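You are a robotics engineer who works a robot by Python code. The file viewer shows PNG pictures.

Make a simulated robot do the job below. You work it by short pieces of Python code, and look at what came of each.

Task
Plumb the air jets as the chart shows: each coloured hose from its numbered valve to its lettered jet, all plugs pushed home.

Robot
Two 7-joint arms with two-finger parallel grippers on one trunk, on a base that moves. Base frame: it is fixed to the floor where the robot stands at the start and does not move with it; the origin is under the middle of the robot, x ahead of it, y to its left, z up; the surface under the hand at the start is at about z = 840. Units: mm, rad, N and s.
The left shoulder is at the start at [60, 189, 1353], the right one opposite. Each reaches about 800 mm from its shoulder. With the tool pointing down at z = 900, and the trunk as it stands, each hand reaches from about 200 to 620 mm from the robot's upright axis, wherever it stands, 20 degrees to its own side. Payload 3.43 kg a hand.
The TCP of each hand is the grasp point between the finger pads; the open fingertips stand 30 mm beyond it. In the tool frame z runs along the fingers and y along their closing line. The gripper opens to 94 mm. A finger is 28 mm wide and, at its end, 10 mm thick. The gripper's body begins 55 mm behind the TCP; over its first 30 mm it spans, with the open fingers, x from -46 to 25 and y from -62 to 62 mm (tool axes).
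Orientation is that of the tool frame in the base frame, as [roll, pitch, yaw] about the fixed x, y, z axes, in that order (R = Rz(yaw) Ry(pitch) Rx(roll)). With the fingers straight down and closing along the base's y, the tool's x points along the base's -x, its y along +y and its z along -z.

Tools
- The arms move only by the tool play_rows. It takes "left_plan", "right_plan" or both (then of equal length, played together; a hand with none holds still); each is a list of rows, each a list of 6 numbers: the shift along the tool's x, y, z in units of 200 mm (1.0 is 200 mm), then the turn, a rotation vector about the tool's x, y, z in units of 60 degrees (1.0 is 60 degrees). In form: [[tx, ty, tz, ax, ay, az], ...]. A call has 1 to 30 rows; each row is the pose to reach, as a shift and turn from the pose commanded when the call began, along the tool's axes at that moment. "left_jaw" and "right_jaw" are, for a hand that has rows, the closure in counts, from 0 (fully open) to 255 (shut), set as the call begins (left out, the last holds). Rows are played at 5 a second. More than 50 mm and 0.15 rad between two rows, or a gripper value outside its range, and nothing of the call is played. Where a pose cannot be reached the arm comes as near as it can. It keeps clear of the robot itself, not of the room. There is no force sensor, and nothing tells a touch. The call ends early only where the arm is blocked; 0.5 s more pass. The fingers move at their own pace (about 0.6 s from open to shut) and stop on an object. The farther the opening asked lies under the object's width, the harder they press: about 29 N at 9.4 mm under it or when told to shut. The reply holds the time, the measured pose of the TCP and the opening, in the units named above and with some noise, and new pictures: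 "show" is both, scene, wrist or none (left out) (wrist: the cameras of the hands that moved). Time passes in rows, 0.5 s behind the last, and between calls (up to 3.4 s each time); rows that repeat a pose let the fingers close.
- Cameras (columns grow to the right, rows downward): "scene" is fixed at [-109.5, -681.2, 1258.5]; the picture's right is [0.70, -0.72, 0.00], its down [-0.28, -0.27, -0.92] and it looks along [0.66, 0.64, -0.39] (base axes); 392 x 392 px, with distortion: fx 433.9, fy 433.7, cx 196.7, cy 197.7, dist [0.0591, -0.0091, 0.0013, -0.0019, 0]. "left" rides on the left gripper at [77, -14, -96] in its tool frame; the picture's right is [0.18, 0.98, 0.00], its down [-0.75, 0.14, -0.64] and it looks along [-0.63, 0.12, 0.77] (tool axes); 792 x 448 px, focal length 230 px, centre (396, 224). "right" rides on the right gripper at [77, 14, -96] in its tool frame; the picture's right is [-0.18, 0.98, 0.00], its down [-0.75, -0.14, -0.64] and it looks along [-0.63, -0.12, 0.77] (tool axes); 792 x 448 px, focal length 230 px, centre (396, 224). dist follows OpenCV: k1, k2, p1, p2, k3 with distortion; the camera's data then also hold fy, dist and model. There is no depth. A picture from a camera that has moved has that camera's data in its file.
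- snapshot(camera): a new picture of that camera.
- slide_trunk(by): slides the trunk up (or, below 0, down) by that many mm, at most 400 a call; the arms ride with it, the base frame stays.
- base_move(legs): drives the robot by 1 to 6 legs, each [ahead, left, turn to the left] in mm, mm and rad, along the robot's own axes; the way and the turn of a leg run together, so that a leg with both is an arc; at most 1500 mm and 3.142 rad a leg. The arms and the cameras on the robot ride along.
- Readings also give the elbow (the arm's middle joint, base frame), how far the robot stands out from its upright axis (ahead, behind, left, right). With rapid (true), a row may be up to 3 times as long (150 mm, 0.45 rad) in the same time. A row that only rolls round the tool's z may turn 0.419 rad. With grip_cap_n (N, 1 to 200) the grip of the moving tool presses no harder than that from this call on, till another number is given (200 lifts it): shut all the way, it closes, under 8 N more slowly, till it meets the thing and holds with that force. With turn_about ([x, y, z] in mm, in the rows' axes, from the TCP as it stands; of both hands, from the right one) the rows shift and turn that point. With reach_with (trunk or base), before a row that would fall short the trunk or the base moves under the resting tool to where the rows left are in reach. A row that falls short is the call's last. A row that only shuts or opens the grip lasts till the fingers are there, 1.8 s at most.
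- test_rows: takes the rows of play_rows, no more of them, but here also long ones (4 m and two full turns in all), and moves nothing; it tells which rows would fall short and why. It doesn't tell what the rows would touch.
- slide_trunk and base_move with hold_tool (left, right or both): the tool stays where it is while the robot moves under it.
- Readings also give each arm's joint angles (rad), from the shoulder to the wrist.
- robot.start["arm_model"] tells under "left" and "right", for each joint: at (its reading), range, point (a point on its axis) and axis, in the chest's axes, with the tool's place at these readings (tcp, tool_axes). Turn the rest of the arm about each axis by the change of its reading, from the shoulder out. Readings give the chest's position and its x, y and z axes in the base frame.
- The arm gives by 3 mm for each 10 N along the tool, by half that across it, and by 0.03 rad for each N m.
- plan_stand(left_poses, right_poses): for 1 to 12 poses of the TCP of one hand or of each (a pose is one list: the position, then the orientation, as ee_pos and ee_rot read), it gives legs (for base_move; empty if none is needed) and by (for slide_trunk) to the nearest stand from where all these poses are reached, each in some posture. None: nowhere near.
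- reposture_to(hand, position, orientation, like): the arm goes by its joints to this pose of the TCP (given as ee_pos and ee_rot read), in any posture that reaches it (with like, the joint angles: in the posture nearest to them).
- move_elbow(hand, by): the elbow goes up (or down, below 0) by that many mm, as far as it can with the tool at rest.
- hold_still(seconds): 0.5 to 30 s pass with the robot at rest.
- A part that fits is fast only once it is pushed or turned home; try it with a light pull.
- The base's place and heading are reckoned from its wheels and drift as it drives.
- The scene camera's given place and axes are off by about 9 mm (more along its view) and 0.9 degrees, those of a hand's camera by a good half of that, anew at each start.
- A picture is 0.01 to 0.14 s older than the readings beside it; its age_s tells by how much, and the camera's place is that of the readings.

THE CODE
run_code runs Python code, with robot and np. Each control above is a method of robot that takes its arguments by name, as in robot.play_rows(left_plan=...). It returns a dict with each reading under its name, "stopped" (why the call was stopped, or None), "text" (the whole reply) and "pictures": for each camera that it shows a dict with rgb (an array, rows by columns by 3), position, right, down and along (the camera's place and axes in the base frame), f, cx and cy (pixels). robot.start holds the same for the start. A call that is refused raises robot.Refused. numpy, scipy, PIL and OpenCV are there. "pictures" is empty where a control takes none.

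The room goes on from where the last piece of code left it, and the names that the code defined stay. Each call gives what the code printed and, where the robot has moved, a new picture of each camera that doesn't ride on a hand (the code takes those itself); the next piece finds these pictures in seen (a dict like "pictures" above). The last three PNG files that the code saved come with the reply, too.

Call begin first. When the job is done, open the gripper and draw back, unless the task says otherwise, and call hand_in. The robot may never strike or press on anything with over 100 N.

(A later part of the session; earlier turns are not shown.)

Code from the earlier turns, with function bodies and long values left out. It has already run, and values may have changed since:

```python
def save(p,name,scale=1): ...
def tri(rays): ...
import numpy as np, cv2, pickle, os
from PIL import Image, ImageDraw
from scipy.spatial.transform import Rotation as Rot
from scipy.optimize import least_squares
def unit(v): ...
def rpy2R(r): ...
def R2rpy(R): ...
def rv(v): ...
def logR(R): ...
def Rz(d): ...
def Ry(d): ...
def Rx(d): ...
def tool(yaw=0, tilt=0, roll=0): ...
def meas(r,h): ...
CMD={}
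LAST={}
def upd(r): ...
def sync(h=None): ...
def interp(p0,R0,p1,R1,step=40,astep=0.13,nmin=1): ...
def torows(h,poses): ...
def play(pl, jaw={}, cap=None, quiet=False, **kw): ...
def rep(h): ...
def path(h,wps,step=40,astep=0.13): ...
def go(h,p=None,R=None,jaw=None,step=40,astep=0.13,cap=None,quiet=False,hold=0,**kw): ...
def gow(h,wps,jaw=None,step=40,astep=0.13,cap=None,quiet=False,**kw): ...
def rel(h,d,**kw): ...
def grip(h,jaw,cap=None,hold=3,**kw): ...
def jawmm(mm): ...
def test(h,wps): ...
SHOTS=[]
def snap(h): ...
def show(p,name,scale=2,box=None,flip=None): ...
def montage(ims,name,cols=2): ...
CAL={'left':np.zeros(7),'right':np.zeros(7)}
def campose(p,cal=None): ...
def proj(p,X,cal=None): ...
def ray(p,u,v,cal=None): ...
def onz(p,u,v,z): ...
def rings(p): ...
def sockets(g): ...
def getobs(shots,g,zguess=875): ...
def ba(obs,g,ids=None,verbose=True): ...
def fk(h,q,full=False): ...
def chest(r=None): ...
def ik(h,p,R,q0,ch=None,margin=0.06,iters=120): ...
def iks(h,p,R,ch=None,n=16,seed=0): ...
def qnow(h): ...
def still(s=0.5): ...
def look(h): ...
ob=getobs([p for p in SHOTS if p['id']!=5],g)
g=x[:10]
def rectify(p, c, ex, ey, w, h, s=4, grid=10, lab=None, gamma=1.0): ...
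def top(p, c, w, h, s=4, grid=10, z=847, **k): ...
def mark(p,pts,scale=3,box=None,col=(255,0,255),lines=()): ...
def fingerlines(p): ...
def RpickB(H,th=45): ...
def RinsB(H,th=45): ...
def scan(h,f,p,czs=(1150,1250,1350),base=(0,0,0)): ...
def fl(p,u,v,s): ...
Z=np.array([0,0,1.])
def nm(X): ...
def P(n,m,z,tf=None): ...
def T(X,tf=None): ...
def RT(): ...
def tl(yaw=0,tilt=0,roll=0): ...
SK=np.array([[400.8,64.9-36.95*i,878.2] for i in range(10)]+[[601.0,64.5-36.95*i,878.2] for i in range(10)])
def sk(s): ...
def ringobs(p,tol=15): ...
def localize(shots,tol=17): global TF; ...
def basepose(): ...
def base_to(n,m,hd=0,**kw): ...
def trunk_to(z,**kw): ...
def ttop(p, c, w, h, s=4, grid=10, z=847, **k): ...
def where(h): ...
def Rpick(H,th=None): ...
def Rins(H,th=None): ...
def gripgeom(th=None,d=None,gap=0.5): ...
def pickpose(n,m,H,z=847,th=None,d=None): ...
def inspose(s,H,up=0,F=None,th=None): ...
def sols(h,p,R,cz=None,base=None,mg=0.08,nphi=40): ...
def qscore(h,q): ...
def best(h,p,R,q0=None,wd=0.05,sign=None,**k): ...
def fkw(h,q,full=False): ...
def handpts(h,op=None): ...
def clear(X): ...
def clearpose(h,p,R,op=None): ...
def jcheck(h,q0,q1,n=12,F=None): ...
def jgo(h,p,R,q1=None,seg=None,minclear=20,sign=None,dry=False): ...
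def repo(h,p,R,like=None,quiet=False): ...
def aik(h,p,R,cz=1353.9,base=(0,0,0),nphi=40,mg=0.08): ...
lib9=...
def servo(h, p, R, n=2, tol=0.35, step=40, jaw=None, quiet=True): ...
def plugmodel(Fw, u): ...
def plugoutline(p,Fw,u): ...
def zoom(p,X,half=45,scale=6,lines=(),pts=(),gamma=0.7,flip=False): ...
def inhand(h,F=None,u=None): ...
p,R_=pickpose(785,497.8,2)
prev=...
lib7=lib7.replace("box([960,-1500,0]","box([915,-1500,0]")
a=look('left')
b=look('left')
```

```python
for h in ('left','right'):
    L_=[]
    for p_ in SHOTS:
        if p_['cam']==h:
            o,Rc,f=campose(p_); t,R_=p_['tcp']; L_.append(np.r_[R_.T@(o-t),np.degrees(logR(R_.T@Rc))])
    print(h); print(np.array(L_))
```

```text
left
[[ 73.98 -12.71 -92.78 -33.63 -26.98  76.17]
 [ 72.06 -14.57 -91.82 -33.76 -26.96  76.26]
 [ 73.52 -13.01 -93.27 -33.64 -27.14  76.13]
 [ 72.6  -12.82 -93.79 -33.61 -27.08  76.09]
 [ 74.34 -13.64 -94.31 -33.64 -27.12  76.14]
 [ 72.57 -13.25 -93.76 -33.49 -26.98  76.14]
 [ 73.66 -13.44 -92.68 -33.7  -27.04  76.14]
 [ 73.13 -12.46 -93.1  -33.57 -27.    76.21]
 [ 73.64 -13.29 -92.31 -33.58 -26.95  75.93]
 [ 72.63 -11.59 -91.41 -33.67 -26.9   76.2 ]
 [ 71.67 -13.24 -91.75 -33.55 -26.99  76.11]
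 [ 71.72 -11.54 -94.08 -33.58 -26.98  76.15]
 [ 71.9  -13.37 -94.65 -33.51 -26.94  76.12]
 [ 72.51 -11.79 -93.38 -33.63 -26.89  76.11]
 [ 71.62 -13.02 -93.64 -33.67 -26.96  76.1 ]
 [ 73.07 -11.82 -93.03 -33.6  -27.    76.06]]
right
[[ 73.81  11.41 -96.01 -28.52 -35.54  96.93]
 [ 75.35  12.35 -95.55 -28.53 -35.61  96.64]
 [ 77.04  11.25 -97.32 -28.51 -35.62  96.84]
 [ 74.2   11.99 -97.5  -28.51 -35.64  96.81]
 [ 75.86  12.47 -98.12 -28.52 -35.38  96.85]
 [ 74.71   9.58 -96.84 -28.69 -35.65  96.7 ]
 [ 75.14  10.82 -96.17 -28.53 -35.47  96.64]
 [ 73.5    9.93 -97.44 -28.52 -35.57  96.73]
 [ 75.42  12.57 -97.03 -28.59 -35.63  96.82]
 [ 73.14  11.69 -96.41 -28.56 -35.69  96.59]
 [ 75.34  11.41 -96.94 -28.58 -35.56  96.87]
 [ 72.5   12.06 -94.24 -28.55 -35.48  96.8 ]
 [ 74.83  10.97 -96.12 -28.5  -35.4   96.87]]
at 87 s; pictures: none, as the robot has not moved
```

```python
def nominal(p):
    Rc=np.array([p['right'],p['down'],p['along']],float).T; U,_,Vt=np.linalg.svd(Rc); return np.array(p['position'],float),U@Vt
NOM={}
for h in ('left','right'):
    L_=[(p_['tcp'][1].T@(nominal(p_)[0]-p_['tcp'][0]),p_['tcp'][1].T@nominal(p_)[1]) for p_ in SHOTS if p_['cam']==h]
    NOM[h]=(np.mean([l[0] for l in L_],0),Rot.from_matrix([l[1] for l in L_]).mean().as_matrix()); print(NOM[h][0])
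WT=[0,0]
def campose(p,cal=None):
    if 'fix' in p: return p['fix']
    o,Rc=nominal(p)
    if p['cam']!='scene':
        t,R=p['tcp']; o2=t+R@NOM[p['cam']][0]; R2=R@NOM[p['cam']][1]
        o=o+WT[0]*(o2-o); Rc=Rc@rv(WT[1]*logR(Rc.T@R2))
    c=CAL.get(p['cam'],np.zeros(7)) if cal is None else cal
    return o+Rc@c[:3], Rc@rv(c[3:6]), p['f']*(1+c[6])
def rms(x):
    SKk=sockets(x[:10]); cal={'right':x[10:17],'left':x[17:24]}
    e=np.array([proj(SHOTS[int(o[0])],SKk[int(o[1])],cal[SHOTS[int(o[0])]['cam']])[0]-o[2:4] for o in ob]); return np.sqrt((e**2).mean())
for w in ([0,0],[0.5,0.5],[1,1],[1,0],[0.75,0.75]):
    WT[:]=w; x=ba(ob,g,verbose=False); print(w,rms(x).round(3),np.round(x,3).tolist())
```

```text
[ 76.61 -14.05 -96.38]
[ 76.94  14.78 -96.79]
[0, 0] 0.67 [404.09, -39.028, -0.256, 36.829, 878.463, 598.024, -89.553, -0.257, 37.027, 877.905, -2.887, 2.05, 1.973, -0.002, -0.016, 0.008, 0.001, 0.479, 0.946, 5.056, 0.002, 0.009, 0.007, 0.005]
[0.5, 0.5] 0.563 [404.539, -39.077, -0.256, 36.858, 877.61, 598.051, -89.74, -0.258, 36.972, 877.383, -2.889, 1.705, 4.082, -0.002, -0.016, 0.008, -0.004, 0.369, 0.446, 5.569, 0.002, 0.009, 0.008, 0.005]
[1, 1] 0.656 [405.023, -39.051, -0.257, 36.899, 876.372, 597.985, -89.789, -0.258, 36.944, 876.419, -3.118, 1.491, 6.086, -0.001, -0.015, 0.007, -0.006, 0.31, -0.29, 6.405, 0.001, 0.009, 0.009, 0.005]
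[1, 0] 0.796 [404.489, -39.234, -0.255, 36.883, 875.847, 598.105, -89.787, -0.258, 37.006, 875.341, -3.172, 1.268, 7.593, 0.001, -0.015, 0.007, -0.009, 0.134, -0.013, 6.664, 0.004, 0.01, 0.008, 0.005]
[0.75, 0.75] 0.584 [404.799, -39.088, -0.257, 36.876, 877.104, 598.033, -89.783, -0.258, 36.956, 877.006, -2.993, 1.625, 5.09, -0.001, -0.016, 0.008, -0.005, 0.351, 0.138, 5.836, 0.001, 0.009, 0.009, 0.005]
at 87 s; pictures: none, as the robot has not moved
```

```python
lib10=r'''
def nominal(p):
    Rc=np.array([p['right'],p['down'],p['along']],float).T; U,_,Vt=np.linalg.svd(Rc); return np.array(p['position'],float),U@Vt
def campose(p,cal=None):
    if 'fix' in p: return p['fix']
    o,Rc=nominal(p)
    if p['cam']!='scene':
        t,R=p['tcp']; o2=t+R@NOM[p['cam']][0]; R2=R@NOM[p['cam']][1]
        o=o+0.5*(o2-o); Rc=Rc@rv(0.5*logR(Rc.T@R2))
    c=CAL.get(p['cam'],np.zeros(7)) if cal is None else cal
    return o+Rc@c[:3], Rc@rv(c[3:6]), p['f']*(1+c[6])
def handcam(p):
    q=dict(p); o,Rc=NOM[p['cam']]; c=CAL[p['cam']]; q['fix']=(o+Rc@c[:3],Rc@rv(c[3:6]),p['f']*(1+c[6])); return q
def pnp(p,tol=12,verbose=True):
    # refine the camera pose on the rings in view
    q=dict(p); q.pop('fix',None); o0,R0,f=campose(q); ob=ringobs(q,tol)
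    if len(ob)==0: print('no rings'); return q
    X=np.array([P(*SK[int(i)]) for i in ob[:,0]])
    def res(x):
        q['fix']=(o0+x[:3],rv(x[3:])@R0,f); return np.r_[(proj(q,X)-ob[:,1:]).ravel()/0.2,x[:3]/1.2,x[3:]/0.003]
    s=least_squares(res,np.zeros(6),x_scale=[1,1,1,.003,.003,.003],loss='soft_l1'); e=res(s.x)
    if verbose: print('pnp',p['cam'],'rings',ob[:,0].astype(int).tolist(),'shift',RT().T@s.x[:3],np.degrees(s.x[3:]),'rms px %.2f'%(0.2*np.sqrt((e[:-6]**2).mean())))
    return q
def zoomhand(p,F=None,u=None,**k):
    F0,u0,_=gripgeom(); F=F0 if F is None else F; u=u0 if u is None else u; q=handcam(p)
    return zoom(q,F0,lines=plugoutline(q,F,u),**k)
def scene(name='s.png',box=(0,60,392,392),s=3): show(snap('scene'),name,s,box)
'''
open('lib10.py','w').write(lib10); exec(lib10)
CAL['right']=np.array([-2.889,1.705,3.2,-0.002,-0.016,0.008,-0.002]); CAL['left']=np.array([0.369,0.446,5.4,0.002,0.009,0.008,0.004])
x=ba(ob,g,verbose=False); CAL['right']=x[10:17]; CAL['left']=x[17:24]; print(np.round(x,4).tolist())
pickle.dump((CAL,NOM),open('cal.pkl','wb'))
SK[:,2]=877.5
go('right',P(430,-330,1080),tl(0,-5))
go('left',P(700,440,1060),Rpick(-10,50),step=30)
q1=best('left',*inspose(3,-70,200)); jgo('left',*inspose(3,-70,200),dry=True,sign=1)
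scene()
```

```text
[404.5389, -39.0768, -0.2564, 36.8579, 877.6104, 598.0514, -89.7401, -0.2582, 36.9723, 877.3832, -2.8891, 1.7048, 4.082, -0.0019, -0.0158, 0.0079, -0.0036, 0.3692, 0.4455, 5.5691, 0.0015, 0.0093, 0.008, 0.0046]
right t=89 pos [ 332.1 -429.2 1079.4] err [-1.02 -0.16 -0.31] rot err(deg) [ 0.37 -0.06 -0.04] open 94.0 q [0.841, 0.094, 0.967, 1.477, -0.098, 0.665, -0.759]
left t=90 pos [ 794.8  243.8 1060.8] err [ 1.12 -0.72  1.09] rot err(deg) [ 0.03 -0.2   0.15] open 12.3 q [0.401, 0.391, 0.958, 1.243, -1.396, -0.367, -2.222]
jgo [ 0.4   0.39  0.96  1.24 -1.4  -0.37 -2.22] -> [-0.51  0.09  1.27  0.98  0.91  0.5  -1.47] {'table': 191, 'jets': 256, 'valves': 173, 'tubs': 446, 'wall': 147, 'chart': 58}
[[ 699.  440. 1063.]
 [ 726.  403. 1077.]
 [ 733.  352. 1083.]
 [ 721.  285. 1083.]
 [ 693.  202. 1082.]
 [ 649.  106. 1089.]
 [ 593.    6. 1112.]]
at 91 s; pictures: scene, s.png
```

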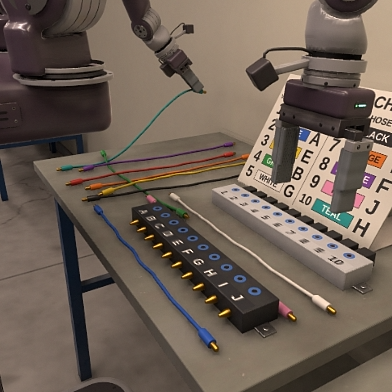

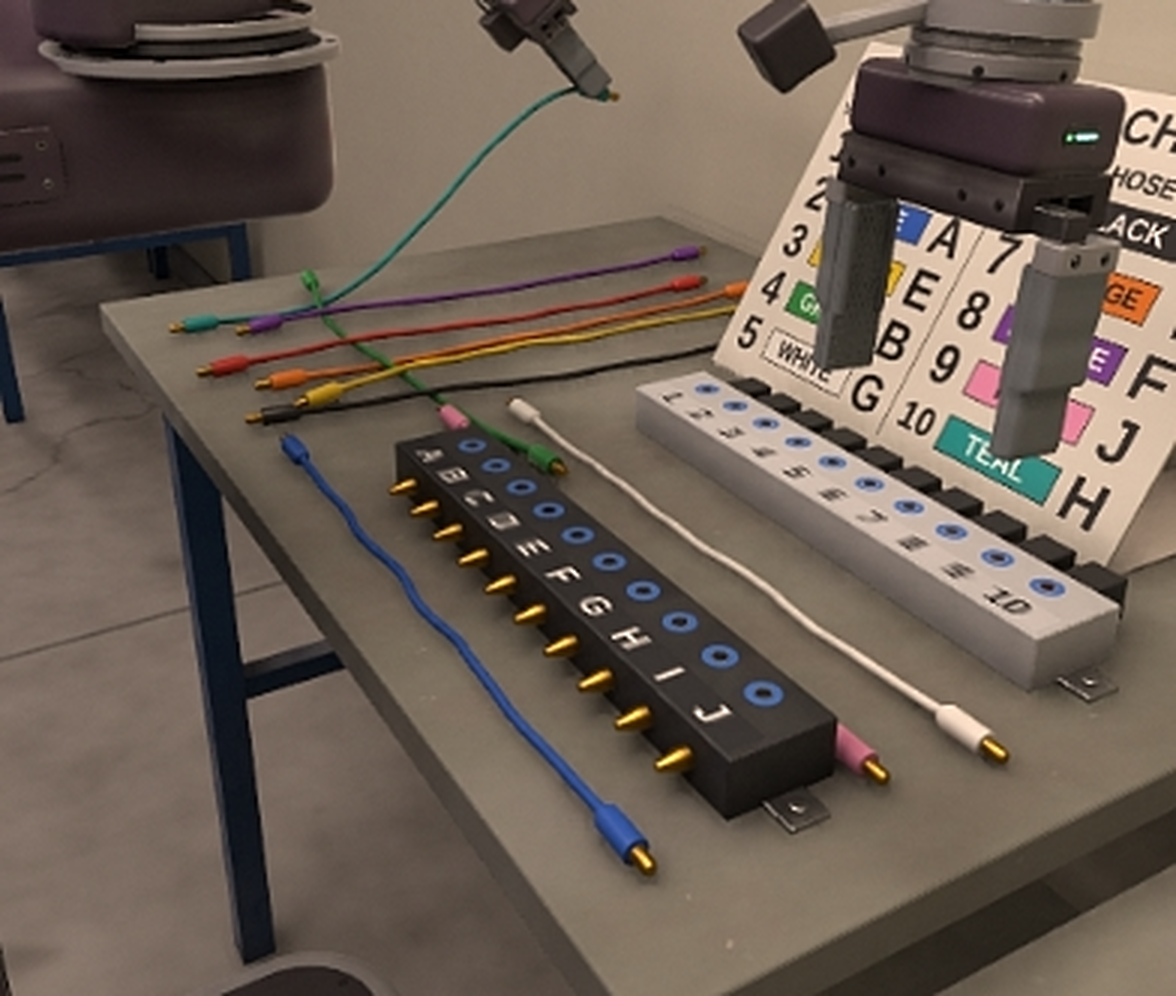

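```python
ps=snap('scene')
def onplane(p,u,v,X0,nrm):
    o,d=ray(p,u,v); return o+d*((X0-o)@nrm)/(d@nrm)
print('chart TL',T(onplane(*fl(SHOTS[6],68,230,2),P(0,172,0),RT()[:,1])),T(onplane(*fl(SHOTS[5],252,445,2),P(0,172,0),RT()[:,1])))
go('left',P(640,330,1100),None,step=30)
p,R_=inspose(1,-70,200); p=p+RT()@[-50,40,0]
jgo('left',p,R_,sign=1)
a=look('left'); zoomhand(a).save('a.png'); scene(box=(0,0,392,340))
```

```text
chart TL [ 826.42  172.   1107.29] [ 823.12  172.   1107.73]
left t=92 pos [ 707.3  152.7 1098.5] err [ 0.11 -1.16 -1.21] rot err(deg) [ 0.03 -0.2   0.04] open 12.3 q [0.143, -0.169, 1.346, 1.414, -1.035, -0.237, -2.37]
jgo [ 0.14 -0.17  1.35  1.41 -1.03 -0.24 -2.37] -> [-0.26  0.14  0.74  1.85  1.51  0.49 -2.38] {'table': 203, 'jets': 220, 'valves': 193, 'tubs': 549, 'wall': 245, 'chart': 177}
left t=98 pos [ 560.7  -17.8 1112.8] err [-0.1   0.93  0.48] rot err(deg) [ 0.05 -0.02  0.17] open 12.3 q [-0.244, 0.072, 1.011, 1.67, 1.538, 0.496, -2.421]
at 99 s; pictures: scene, a.png, s.png
```

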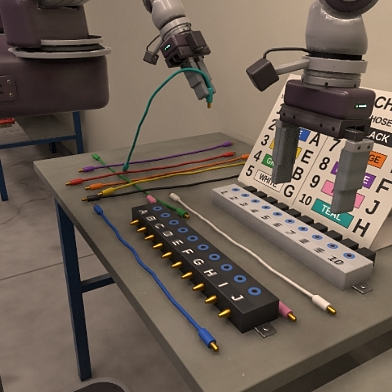

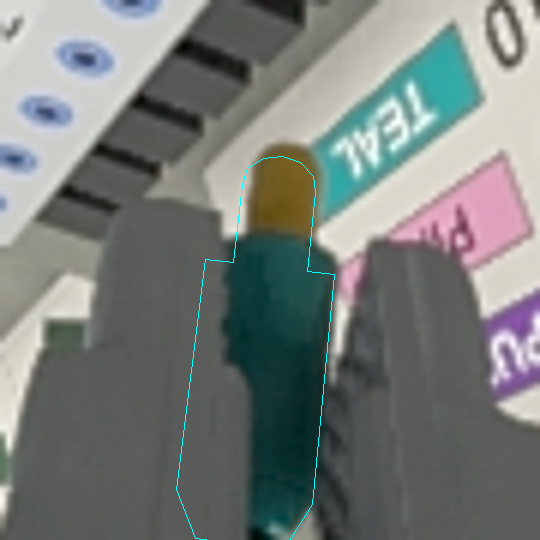

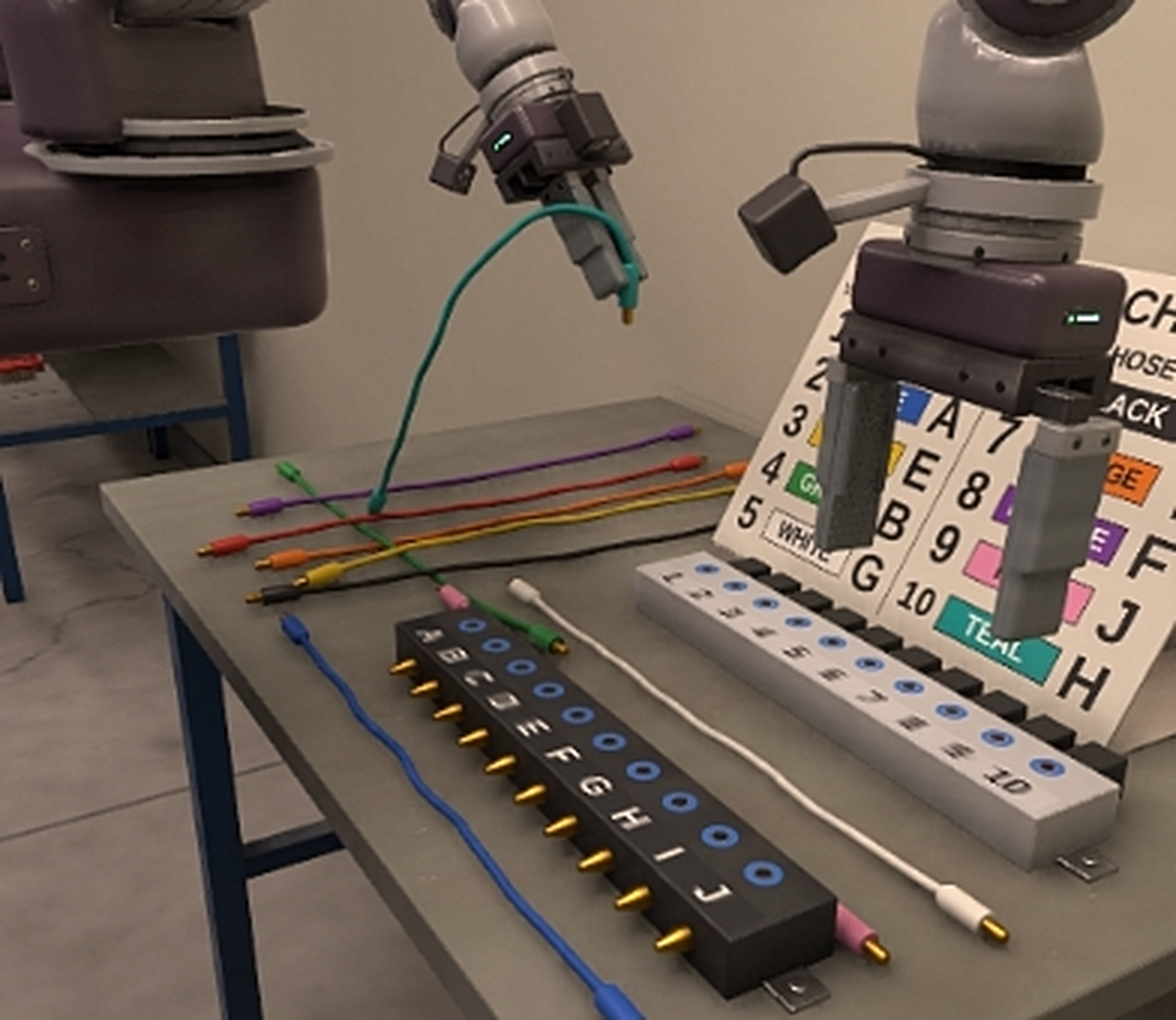

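```python
lib7=lib7.replace("a=np.radians(22); Y0=Y-[690,0,840]","a=np.radians(26); Y0=Y-[692,0,840]").replace("[120,175,360]","[120,175,300]"); open('lib7.py','w').write(lib7); exec(lib7)
rel('left',[0,0,50])
base_to(140,-10)
a=look('left'); b=look('right'); localize([a,b])
print(where('left'),where('right'))
scene(box=(0,0,392,340),s=2.5)
```

```text
left t=103 pos [ 560.2  -19.9 1162.8] err [-0.6  -1.17  0.48] rot err(deg) [ 0.22 -0.01  0.06] open 12.3 q [-0.244, 0.014, 0.833, 1.805, 1.354, 0.508, -2.21]
base [143.54 -15.42   0.26] None
TF [2.0694, -2.7151, -0.5717, -0.2598] shift [-0.8  -2.72 -0.29] n [6, 13] rms 0.5
[ 535.75   -3.27 1163.97] [ 419.56 -459.94 1079.47]
at 107 s; pictures: scene, s.png
```

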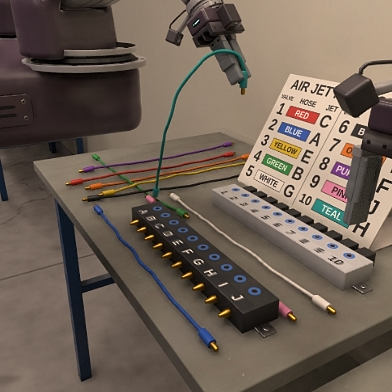

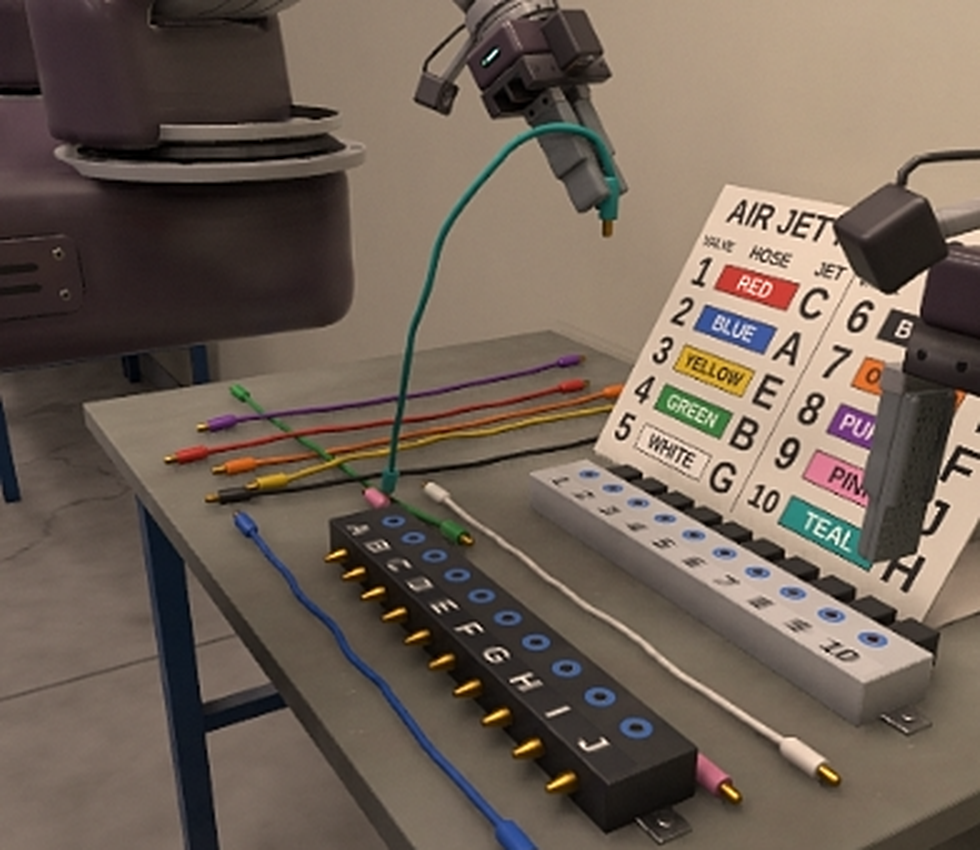

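```python
p,R_=inspose(10,-80,45)
wps=[(P(610,0,1130),Rins(-75)),(P(610,-110,1020),Rins(-80)),(p+[0,0,20],R_),(p,R_)]
print(test('left',wps)); print([ {k:round(v) for k,v in clearpose('left',*w).items()} for w in wps])
gow('left',wps,step=25)
scene(box=(0,60,392,340),s=3)
```

```text
every row is in reach
[{'table': 257, 'jets': 280, 'valves': 217, 'tubs': 450, 'wall': 244, 'chart': 171}, {'table': 147, 'jets': 205, 'valves': 107, 'tubs': 303, 'wall': 243, 'chart': 119}, {'table': 105, 'jets': 166, 'valves': 65, 'tubs': 162, 'wall': 256, 'chart': 112}, {'table': 85, 'jets': 152, 'valves': 45, 'tubs': 153, 'wall': 256, 'chart': 104}]
left t=111 pos [ 515.  -397.1  956.4] err [-0.93 -3.04 -0.63] rot err(deg) [-0.05  0.17  0.02] open 12.3 q [-0.693, 1.176, 0.499, 0.848, 1.265, 0.405, -1.848]
at 111 s; pictures: scene, s.png
```

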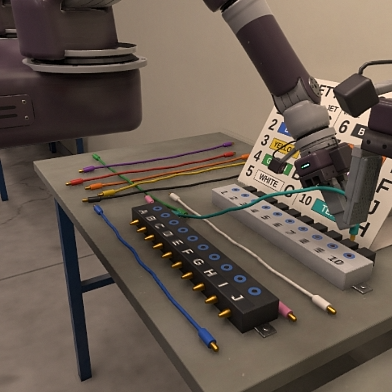

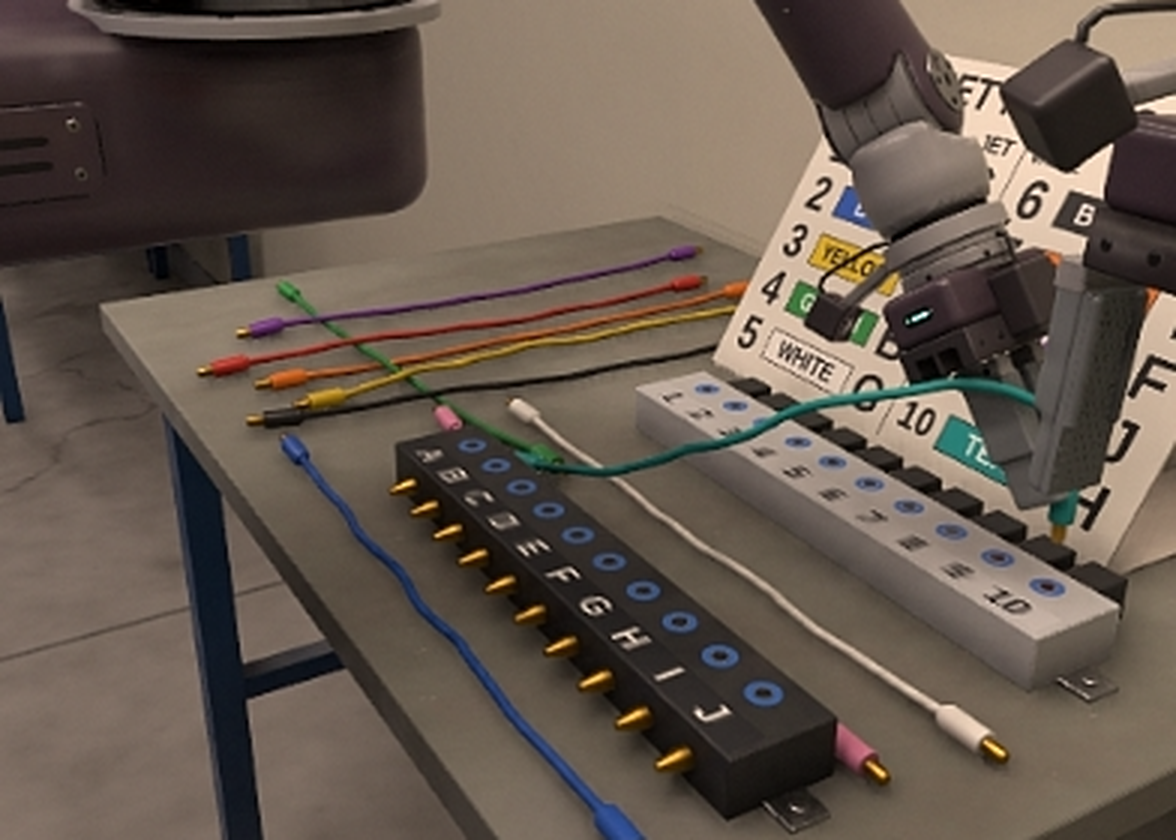

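```python
lib11=r'''
def obspose(h,C,R): return P(*C)-R@NOM[h][0],R
def brassmask(im):
    im=im.astype(float); r,g_,b=im[...,0],im[...,1],im[...,2]
    return (r-b)/(r+20), (g_-b)/(r+20)
def side(p,X,w=50,h=60,s=10,grid=5,gamma=0.8,lines=()):
    # vertical plane through X facing the camera; returns image and the plane's right axis
    o=campose(p)[0]; d=X-o; ex=unit([d[1],-d[0],0]); I=rectify(p,X,ex,[0,0,1],w,h,s,grid,gamma=gamma)
    dr=ImageDraw.Draw(I); nrm=np.cross(ex,[0,0,1])
    for l in lines:
        pts=[]
        for Y in l:
            Yp=o+(Y-o)*((X-o)@nrm)/((Y-o)@nrm); pts.append(((Yp-X)@ex*s+I.width/2,I.height/2-(Yp-X)[2]*s))
        dr.line(pts,fill=(255,0,255))
    return I,ex
def ringline(s,r=9.3): return [P(*(sk(s)+[r*np.cos(a),r*np.sin(a),0])) for a in np.linspace(0,2*np.pi,25)]
'''
open('lib11.py','w').write(lib11); exec(lib11)
X=sk(10)+[0,0,17]
grip('right',255,hold=0,quiet=True)
pp,RR=obspose('right',X+[-150,-75,115],tl(-10,22)); print(T(pp),clearpose('right',pp,RR,0),test('right',[(pp,RR)]))
go('right',pp,RR)
p,R_=inspose(10,-80,25); go('left',p,R_,step=15)
a=look('left'); b=snap('right'); a=pnp(a); b=pnp(b)
Fw,u=P(*(sk(10)+[0,0,25])),-Z
ims=[side(s,P(*X),lines=plugoutline(s,Fw,u)+[ringline(10)])[0] for s in (a,b)]
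montage(ims,'a.png'); montage([show(a,'x.png',1,flip=1),show(b,'x.png',1,flip=1)],'b.png'); os.remove('x.png')
```

```text
[ 554.4  -376.29  948.58] {'table': np.float64(75.51854341430635), 'jets': np.float64(118.16273004098004), 'valves': np.float64(75.09190864116819), 'tubs': np.float64(45.80869183558434), 'wall': np.float64(328.12602885042054), 'chart': np.float64(155.3749533477971)} every row is in reach
right t=115 pos [ 442.1 -509.2  947.9] err [ 0.9  -0.41 -0.11] rot err(deg) [-0.15 -0.12  0.01] open 0.1 q [0.532, 0.255, 1.641, 0.827, 1.182, 0.14, -1.511]
left t=116 pos [ 514.9 -394.2  936.5] err [-1.03 -0.14 -0.53] rot err(deg) [ 0.08  0.35 -0.05] open 12.3 q [-0.691, 1.215, 0.44, 0.888, 1.314, 0.4, -1.901]
pnp left rings [19, 18, 17] shift [ 0.08 -3.12 -0.37] [ 0.04  0.01 -0.06] rms px 0.03
pnp right rings [19, 18, 17] shift [-0.65 -1.69  1.06] [-0.07 -0.    0.13] rms px 0.06
at 117 s; pictures: scene, a.png, b.png
```

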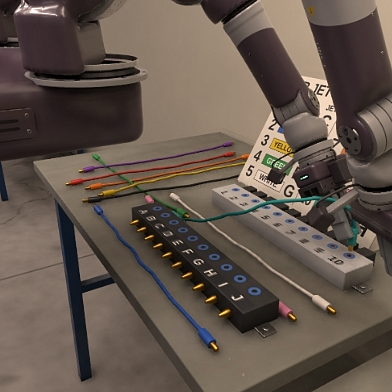

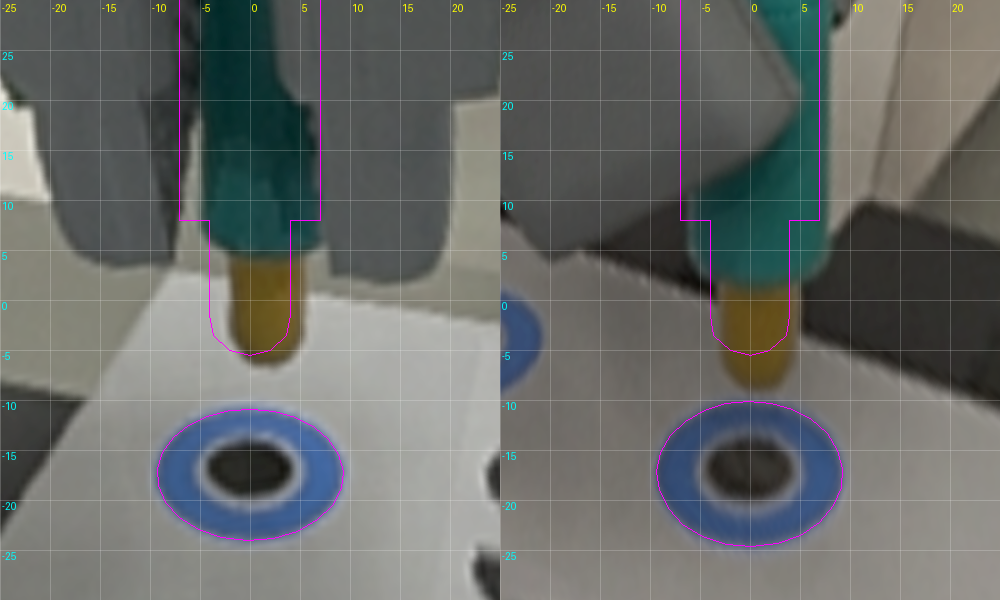

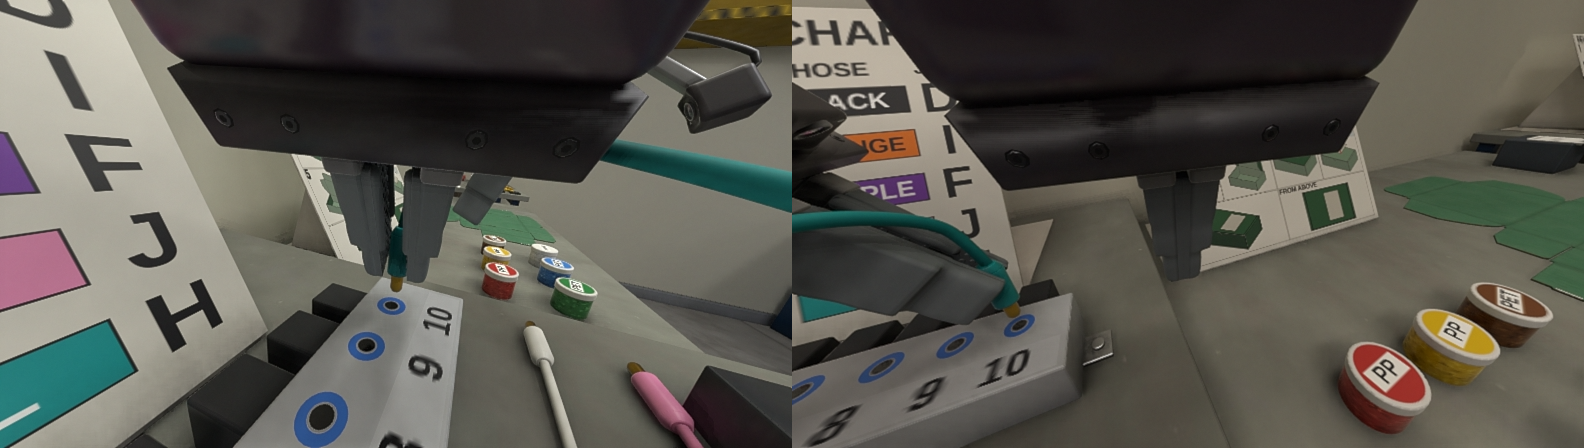

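```python
lib12=r'''
def findtip(p,C,down=None,w=26,dbg=None):
    # C: predicted centre of the tip's ball (in the frame of p's camera pose). returns ray
    o=campose(p)[0]; d=unit(C-o); down=-Z if down is None else down; ex=unit(np.cross(down,d)); ey=np.cross(ex,d); 
    if ey@down>0: ey=-ey
    s=8; I=rectify(p,C,ex,ey,w,w,s,0); im=np.asarray(I).astype(float); r,g_,b=im[...,0],im[...,1],im[...,2]
    c=cv2.GaussianBlur(np.minimum(r-b,(g_-b)*1.9)/(r+25),(0,0),1.5); n=c.shape[0]
    pk=np.percentile(c[n//4:3*n//4,n//4:3*n//4],96); 
    if pk<0.3: return None,I
    m=(c>max(0.22,0.58*pk)).astype(np.uint8); m=cv2.morphologyEx(m,cv2.MORPH_CLOSE,np.ones((7,7),np.uint8))
    k,lab,st,ce=cv2.connectedComponentsWithStats(m); yy,xx=np.mgrid[:n,:n]; wt=np.exp(-((xx-n/2)**2+(yy-n/2)**2)/(2*(5*s)**2))
    j=1+int(np.argmax([wt[lab==i].sum() for i in range(1,k)])); m=lab==j
    rows=np.where(m.sum(1)>1.0*s)[0]; yb=rows.max()+1; sel=range(max(0,int(yb-5.5*s)),int(yb-2*s))
    xs=[(np.where(m[y])[0].min()+np.where(m[y])[0].max()+1)/2 for y in sel if m[y].any()]; x=np.median(xs)
    wd=np.median([np.ptp(np.where(m[y])[0])+1 for y in list(sel)[:s] if m[y].any()])/s; y=yb-wd/2*s
    dr=ImageDraw.Draw(I); dr.ellipse([x-4*s,y-4*s,x+4*s,y+4*s],outline=(255,0,255)); dr.text((2,2),'w %.1f'%wd,fill=(255,255,0))
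    if not 6<wd<9.8: return None,I
    X=C+ex*(x-n/2)/s-ey*(y-n/2)/s
    return (o,unit(X-o)),I
def other(h): return 'right' if h=='left' else 'left'
HOLD={}
def tipmeas(h,s,obs=True,name='a.png',quiet=False):
    still(); a=pnp(snap(h),verbose=False); S3=P(*sk(s)); F,u,_=gripgeom(HOLD.get('th')); Ct=HOLD.get('C',F+9.5*u)
    oc,Rc,_=campose(a); oh,Rh,_=campose(handcam(a)); C=oc+Rc@Rh.T@(Ct-oh); uw=Rc@Rh.T@u
    ra,Ia=findtip(a,C); ims=[Ia]; rays=[ra]; cams=[a]
    if obs:
        b=pnp(snap(other(h)),verbose=False); rb,Ib=findtip(b,C); ims.append(Ib); rays.append(rb); cams.append(b)
    if ra is not None and obs and rb is not None:
        C,e=tri(rays); HOLD['C']=oh+Rh@Rc.T@(C-oc); msg='2 views, miss %.1f, in hand %s'%(e[0]*2,HOLD['C']-(F+9.5*u))
    elif ra is not None:
        C=ra[0]+ra[1]*((C-ra[0])@ra[1]); msg='own view only'
    else: msg='NOT FOUND, predicted'
    off=RT().T@(C-S3)+[0,0,9.5]      # face offset from the socket
    big=[side(c,S3+[0,0,15],44,56,9,lines=plugoutline(c,C-9.5*uw,uw)+[ringline(s)])[0] for c in cams]
    Mo=Image.new('RGB',(396*len(big)+208,504))
    for i,I in enumerate(big): Mo.paste(I,(396*i,0))
    for i,I in enumerate(ims): Mo.paste(I,(396*len(big),212*i))
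    if name: Mo.save(name)
    if not quiet: print('face offset n,m,z',off,msg,'rings',[len(ringobs(c,12)) for c in cams])
    return off,msg
def align(h,s,z=17,obs=True,n=4,tol=0.45):
    for i in range(n):
        off,msg=tipmeas(h,s,obs)
        if msg.startswith('NOT'): raise RuntimeError('tip not found')
        e=off-[0,0,z]
        if np.hypot(*e[:2])<tol and abs(e[2])<1.5: break
        if i<n-1: rel(h,-RT()@e*(1 if i==0 else 0.85),step=10,quiet=True,hold=1)
    return off
'''
open('lib12.py','w').write(lib12); exec(lib12)
off=align('left',10)
```

```text
face offset n,m,z [-1.27 -1.79 23.84] 2 views, miss 0.0, in hand [ 1.52  0.45 -1.2 ] rings [3, 3]
face offset n,m,z [ 0.25  0.52 17.01] 2 views, miss 0.1, in hand [ 1.69  0.44 -1.6 ] rings [2, 2]
face offset n,m,z [ 0.32  0.58 16.83] 2 views, miss 0.0, in hand [ 1.79  0.49 -1.58] rings [2, 2]
face offset n,m,z [-0.1  -0.24 17.42] 2 views, miss 0.2, in hand [ 1.64  0.37 -1.5 ] rings [2, 2]
at 121 s; pictures: scene, a.png
```

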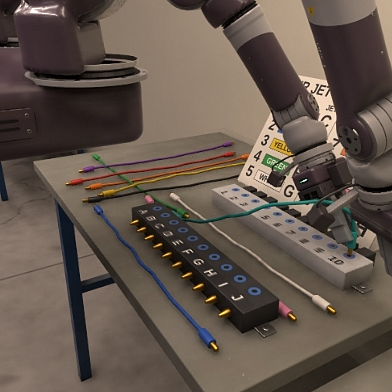

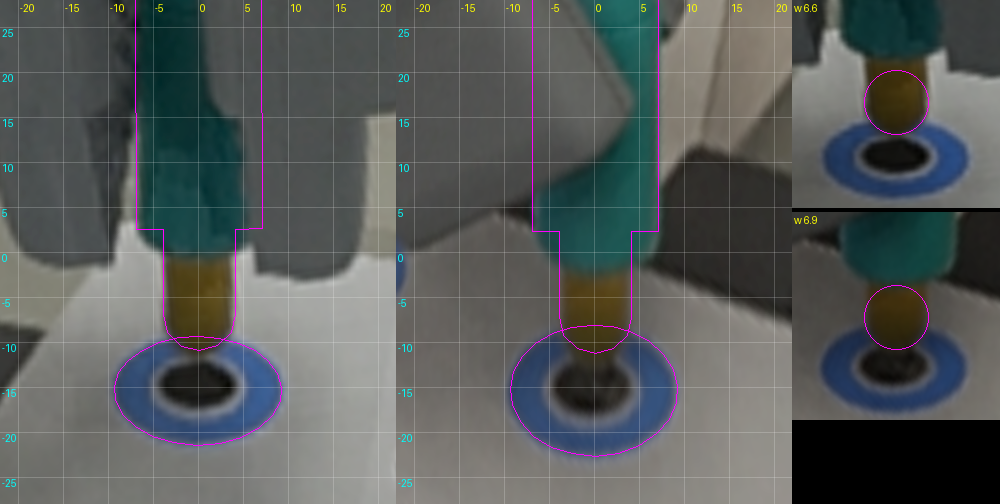

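```python
def strip(h,s,obs=True,w=44,hh=44,sc=6):
    a=pnp(snap(h),verbose=False); S3=P(*sk(s)); ims=[side(a,S3+[0,0,12],w,hh,sc,lines=[ringline(s)])[0]]
    if obs: b=pnp(snap(other(h)),verbose=False); ims.append(side(b,S3+[0,0,12],w,hh,sc,lines=[ringline(s)])[0])
    return ims,a
c0=CMD['left'][0].copy(); m0=meas(LAST['r'],'left')[0]; a=pnp(snap('left'),verbose=False); o0=campose(a)[0]; cols=[]
for d in (7,11,14,16.5,18.5):
    go('left',c0-[0,0,d],None,step=4,quiet=True,hold=2); ims,a=strip('left',10); cols.append(ims)
    print(d,'meas',RT().T@(meas(LAST['r'],'left')[0]-m0),'cam',RT().T@(campose(a)[0]-o0),LAST['r']['left_opening'])
montage([c[0] for c in cols]+[c[1] for c in cols],'a.png',5)
```

```text
7 meas [-0.06 -0.53 -7.  ] cam [ 0.14 -0.14 -6.66] 12.3
11 meas [ 0.47 -0.6  -9.  ] cam [-0.05  0.   -9.33] 12.3
14 meas [  0.5   -1.11 -10.7 ] cam [  0.26   0.04 -12.09] 12.3
16.5 meas [  0.19  -1.09 -12.6 ] cam [  0.21   0.17 -13.34] 12.3
18.5 meas [ -0.2    0.36 -13.2 ] cam [  0.38   0.37 -14.42] 12.3
at 124 s; pictures: scene, a.png
```

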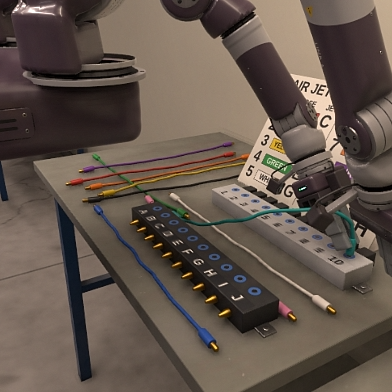

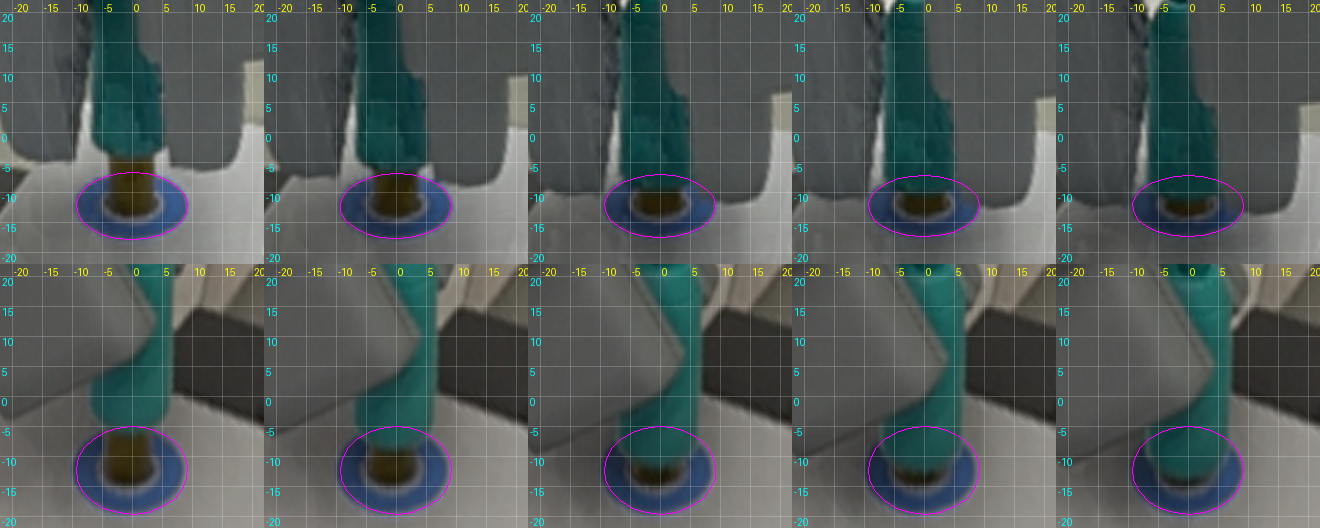

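```python
cols=[]
for d in (20.5,22.5,24,25.5):
    go('left',c0-[0,0,d],None,step=4,quiet=True,hold=2); ims,a=strip('left',10); cols.append(ims)
    lag=d+(campose(a)[0]-o0)[2]
    print(d,'meas',RT().T@(meas(LAST['r'],'left')[0]-m0),'cam',RT().T@(campose(a)[0]-o0),LAST['r']['left_opening'])
    if lag>7.5: break
montage([c[0] for c in cols]+[c[1] for c in cols],'a.png',len(cols))
```

```text
20.5 meas [ -0.26  -0.59 -16.5 ] cam [  0.22   0.27 -16.75] 12.3
22.5 meas [  0.19   0.46 -18.3 ] cam [  0.12   0.43 -18.51] 12.3
24 meas [  0.28   0.49 -18.4 ] cam [  0.56   0.58 -18.74] 12.3
25.5 meas [  0.26   0.59 -18.4 ] cam [  0.58   0.69 -18.95] 12.3
at 127 s; pictures: scene, a.png
```

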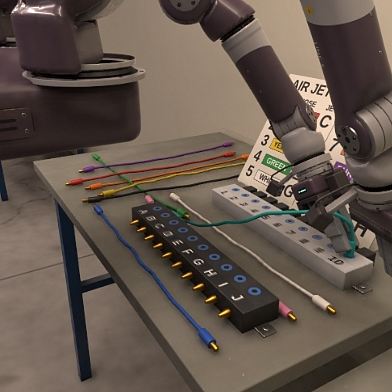

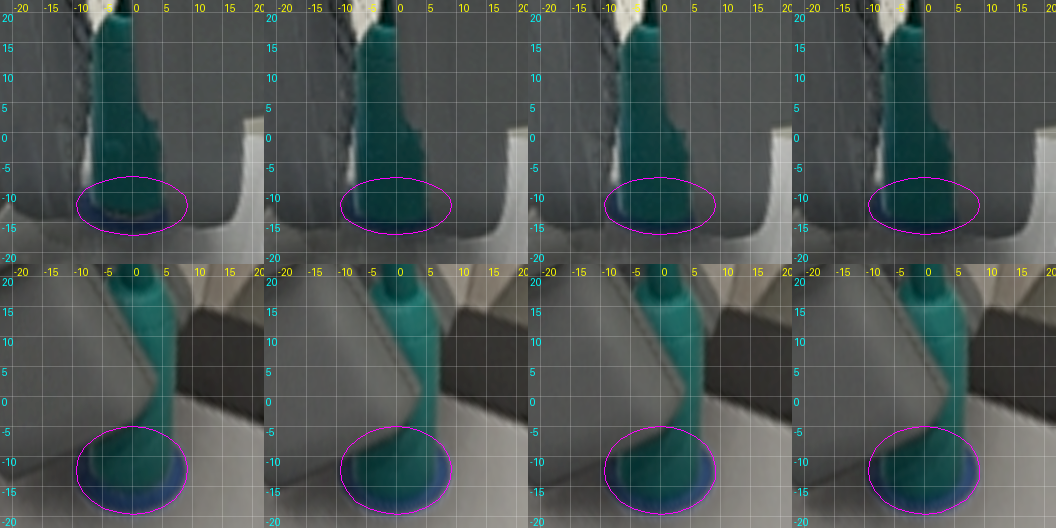

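```python
cols=[]
for d in (18.5,16,14.5,23.5,18.7):
    go('left',c0-[0,0,d],None,step=4,quiet=True,hold=2); ims,a=strip('left',10); 
    if d in (14.5,): cols.append(ims)
    print(d,'cam',RT().T@(campose(a)[0]-o0),LAST['r']['left_opening'])
grip('left',jawmm(24),hold=3); cols.append(strip('left',10)[0])
R_=CMD['left'][1]
rel('left',-R_[:,2]*30+R_[:,0]*5+[0,0,5],step=10); still(); cols.append(strip('left',10)[0])
montage([c[0] for c in cols]+[c[1] for c in cols],'a.png',len(cols)); scene(box=(100,100,392,340),s=3)
```

```text
18.5 cam [  0.53   0.04 -17.67] 12.3
16 cam [  0.31  -0.41 -17.03] 12.3
14.5 cam [  0.38  -0.68 -16.48] 12.3
23.5 cam [  0.23   0.34 -18.51] 12.3
18.7 cam [  0.42  -0.11 -17.68] 12.3
left t=133 pos [ 517.  -394.3  910.5] err [ 0.09 -0.86 -1.13] rot err(deg) [ 0.08  0.3  -0.13] open 24.4 q [-0.689, 1.311, 0.422, 0.808, 1.302, 0.401, -1.89]
left t=134 pos [ 518.1 -374.   938.8] err [-0.63 -1.79  0.46] rot err(deg) [ 0.08  0.3  -0.02] open 24.4 q [-0.658, 1.126, 0.565, 0.888, 1.375, 0.408, -1.997]
at 135 s; pictures: scene, a.png, s.png
```

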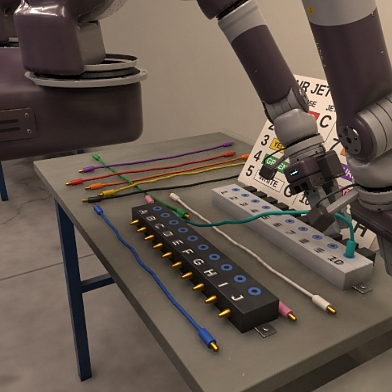

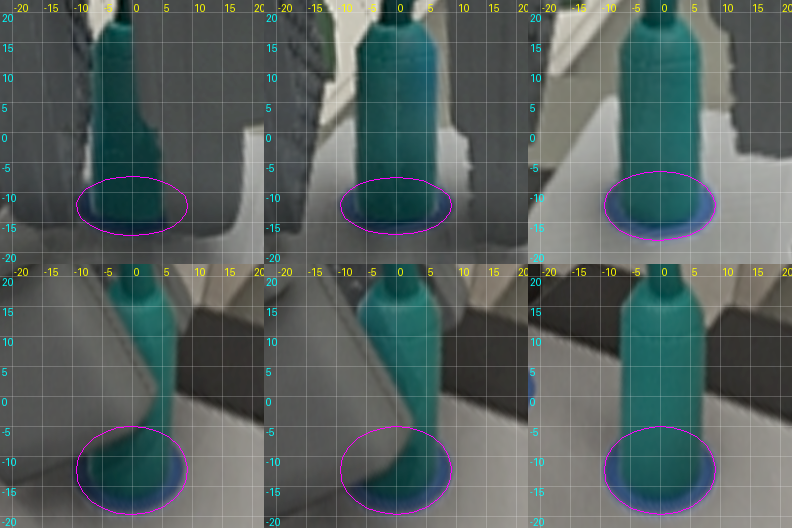

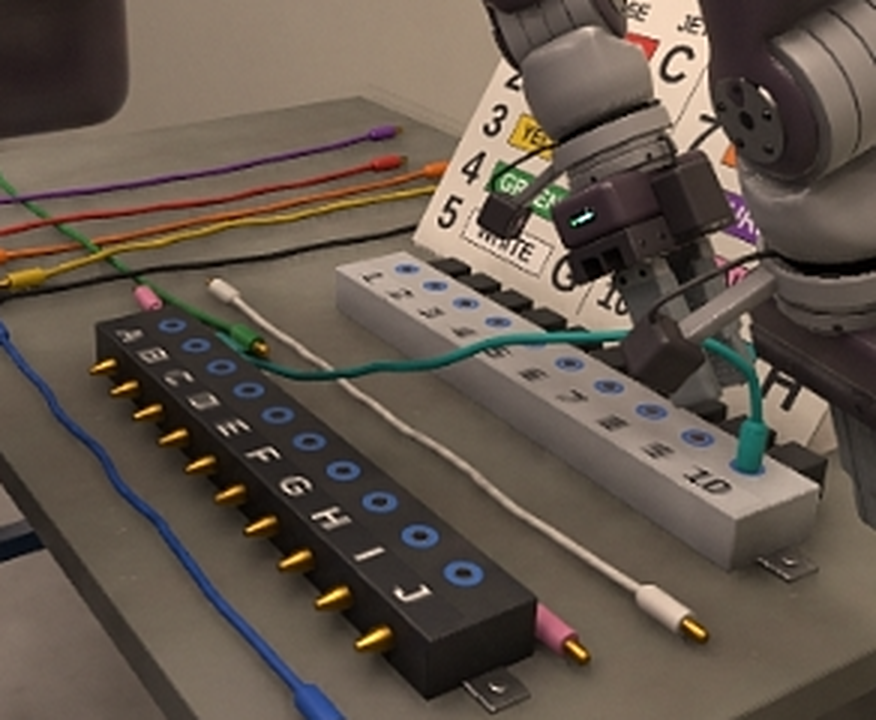

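```python
rel('left',RT()@[15,50,110],step=25)
go('right',P(470,-420,1080),tl(0,-5))
go('left',P(480,30,1000),tl(-80,-10))
a=look('left')
ttop(a,[470,90],260,200,4.5,20).save('a.png'); scene(box=(0,100,392,340),s=2.5)
```

```text
left t=136 pos [ 545.7 -328.2 1048.7] err [-0.37 -0.46  0.36] rot err(deg) [-0.16  0.18 -0.03] open 24.4 q [-0.552, 0.745, 0.606, 1.18, 1.222, 0.478, -1.929]
right t=138 pos [ 349.4 -529.9 1078.8] err [ 0.99 -0.54 -0.63] rot err(deg) [-0.26 -0.18 -0.09] open 0.1 q [0.658, 0.52, 0.349, 1.869, -0.117, 0.468, -0.546]
left t=139 pos [472.6 -97.9 999.3] err [-1.07 -0.88 -0.13] rot err(deg) [-0.27 -0.12 -0.06] open 24.4 q [-0.574, 0.702, 0.431, 1.855, -0.447, 0.293, -0.387]
at 140 s; pictures: scene, a.png, s.png
```

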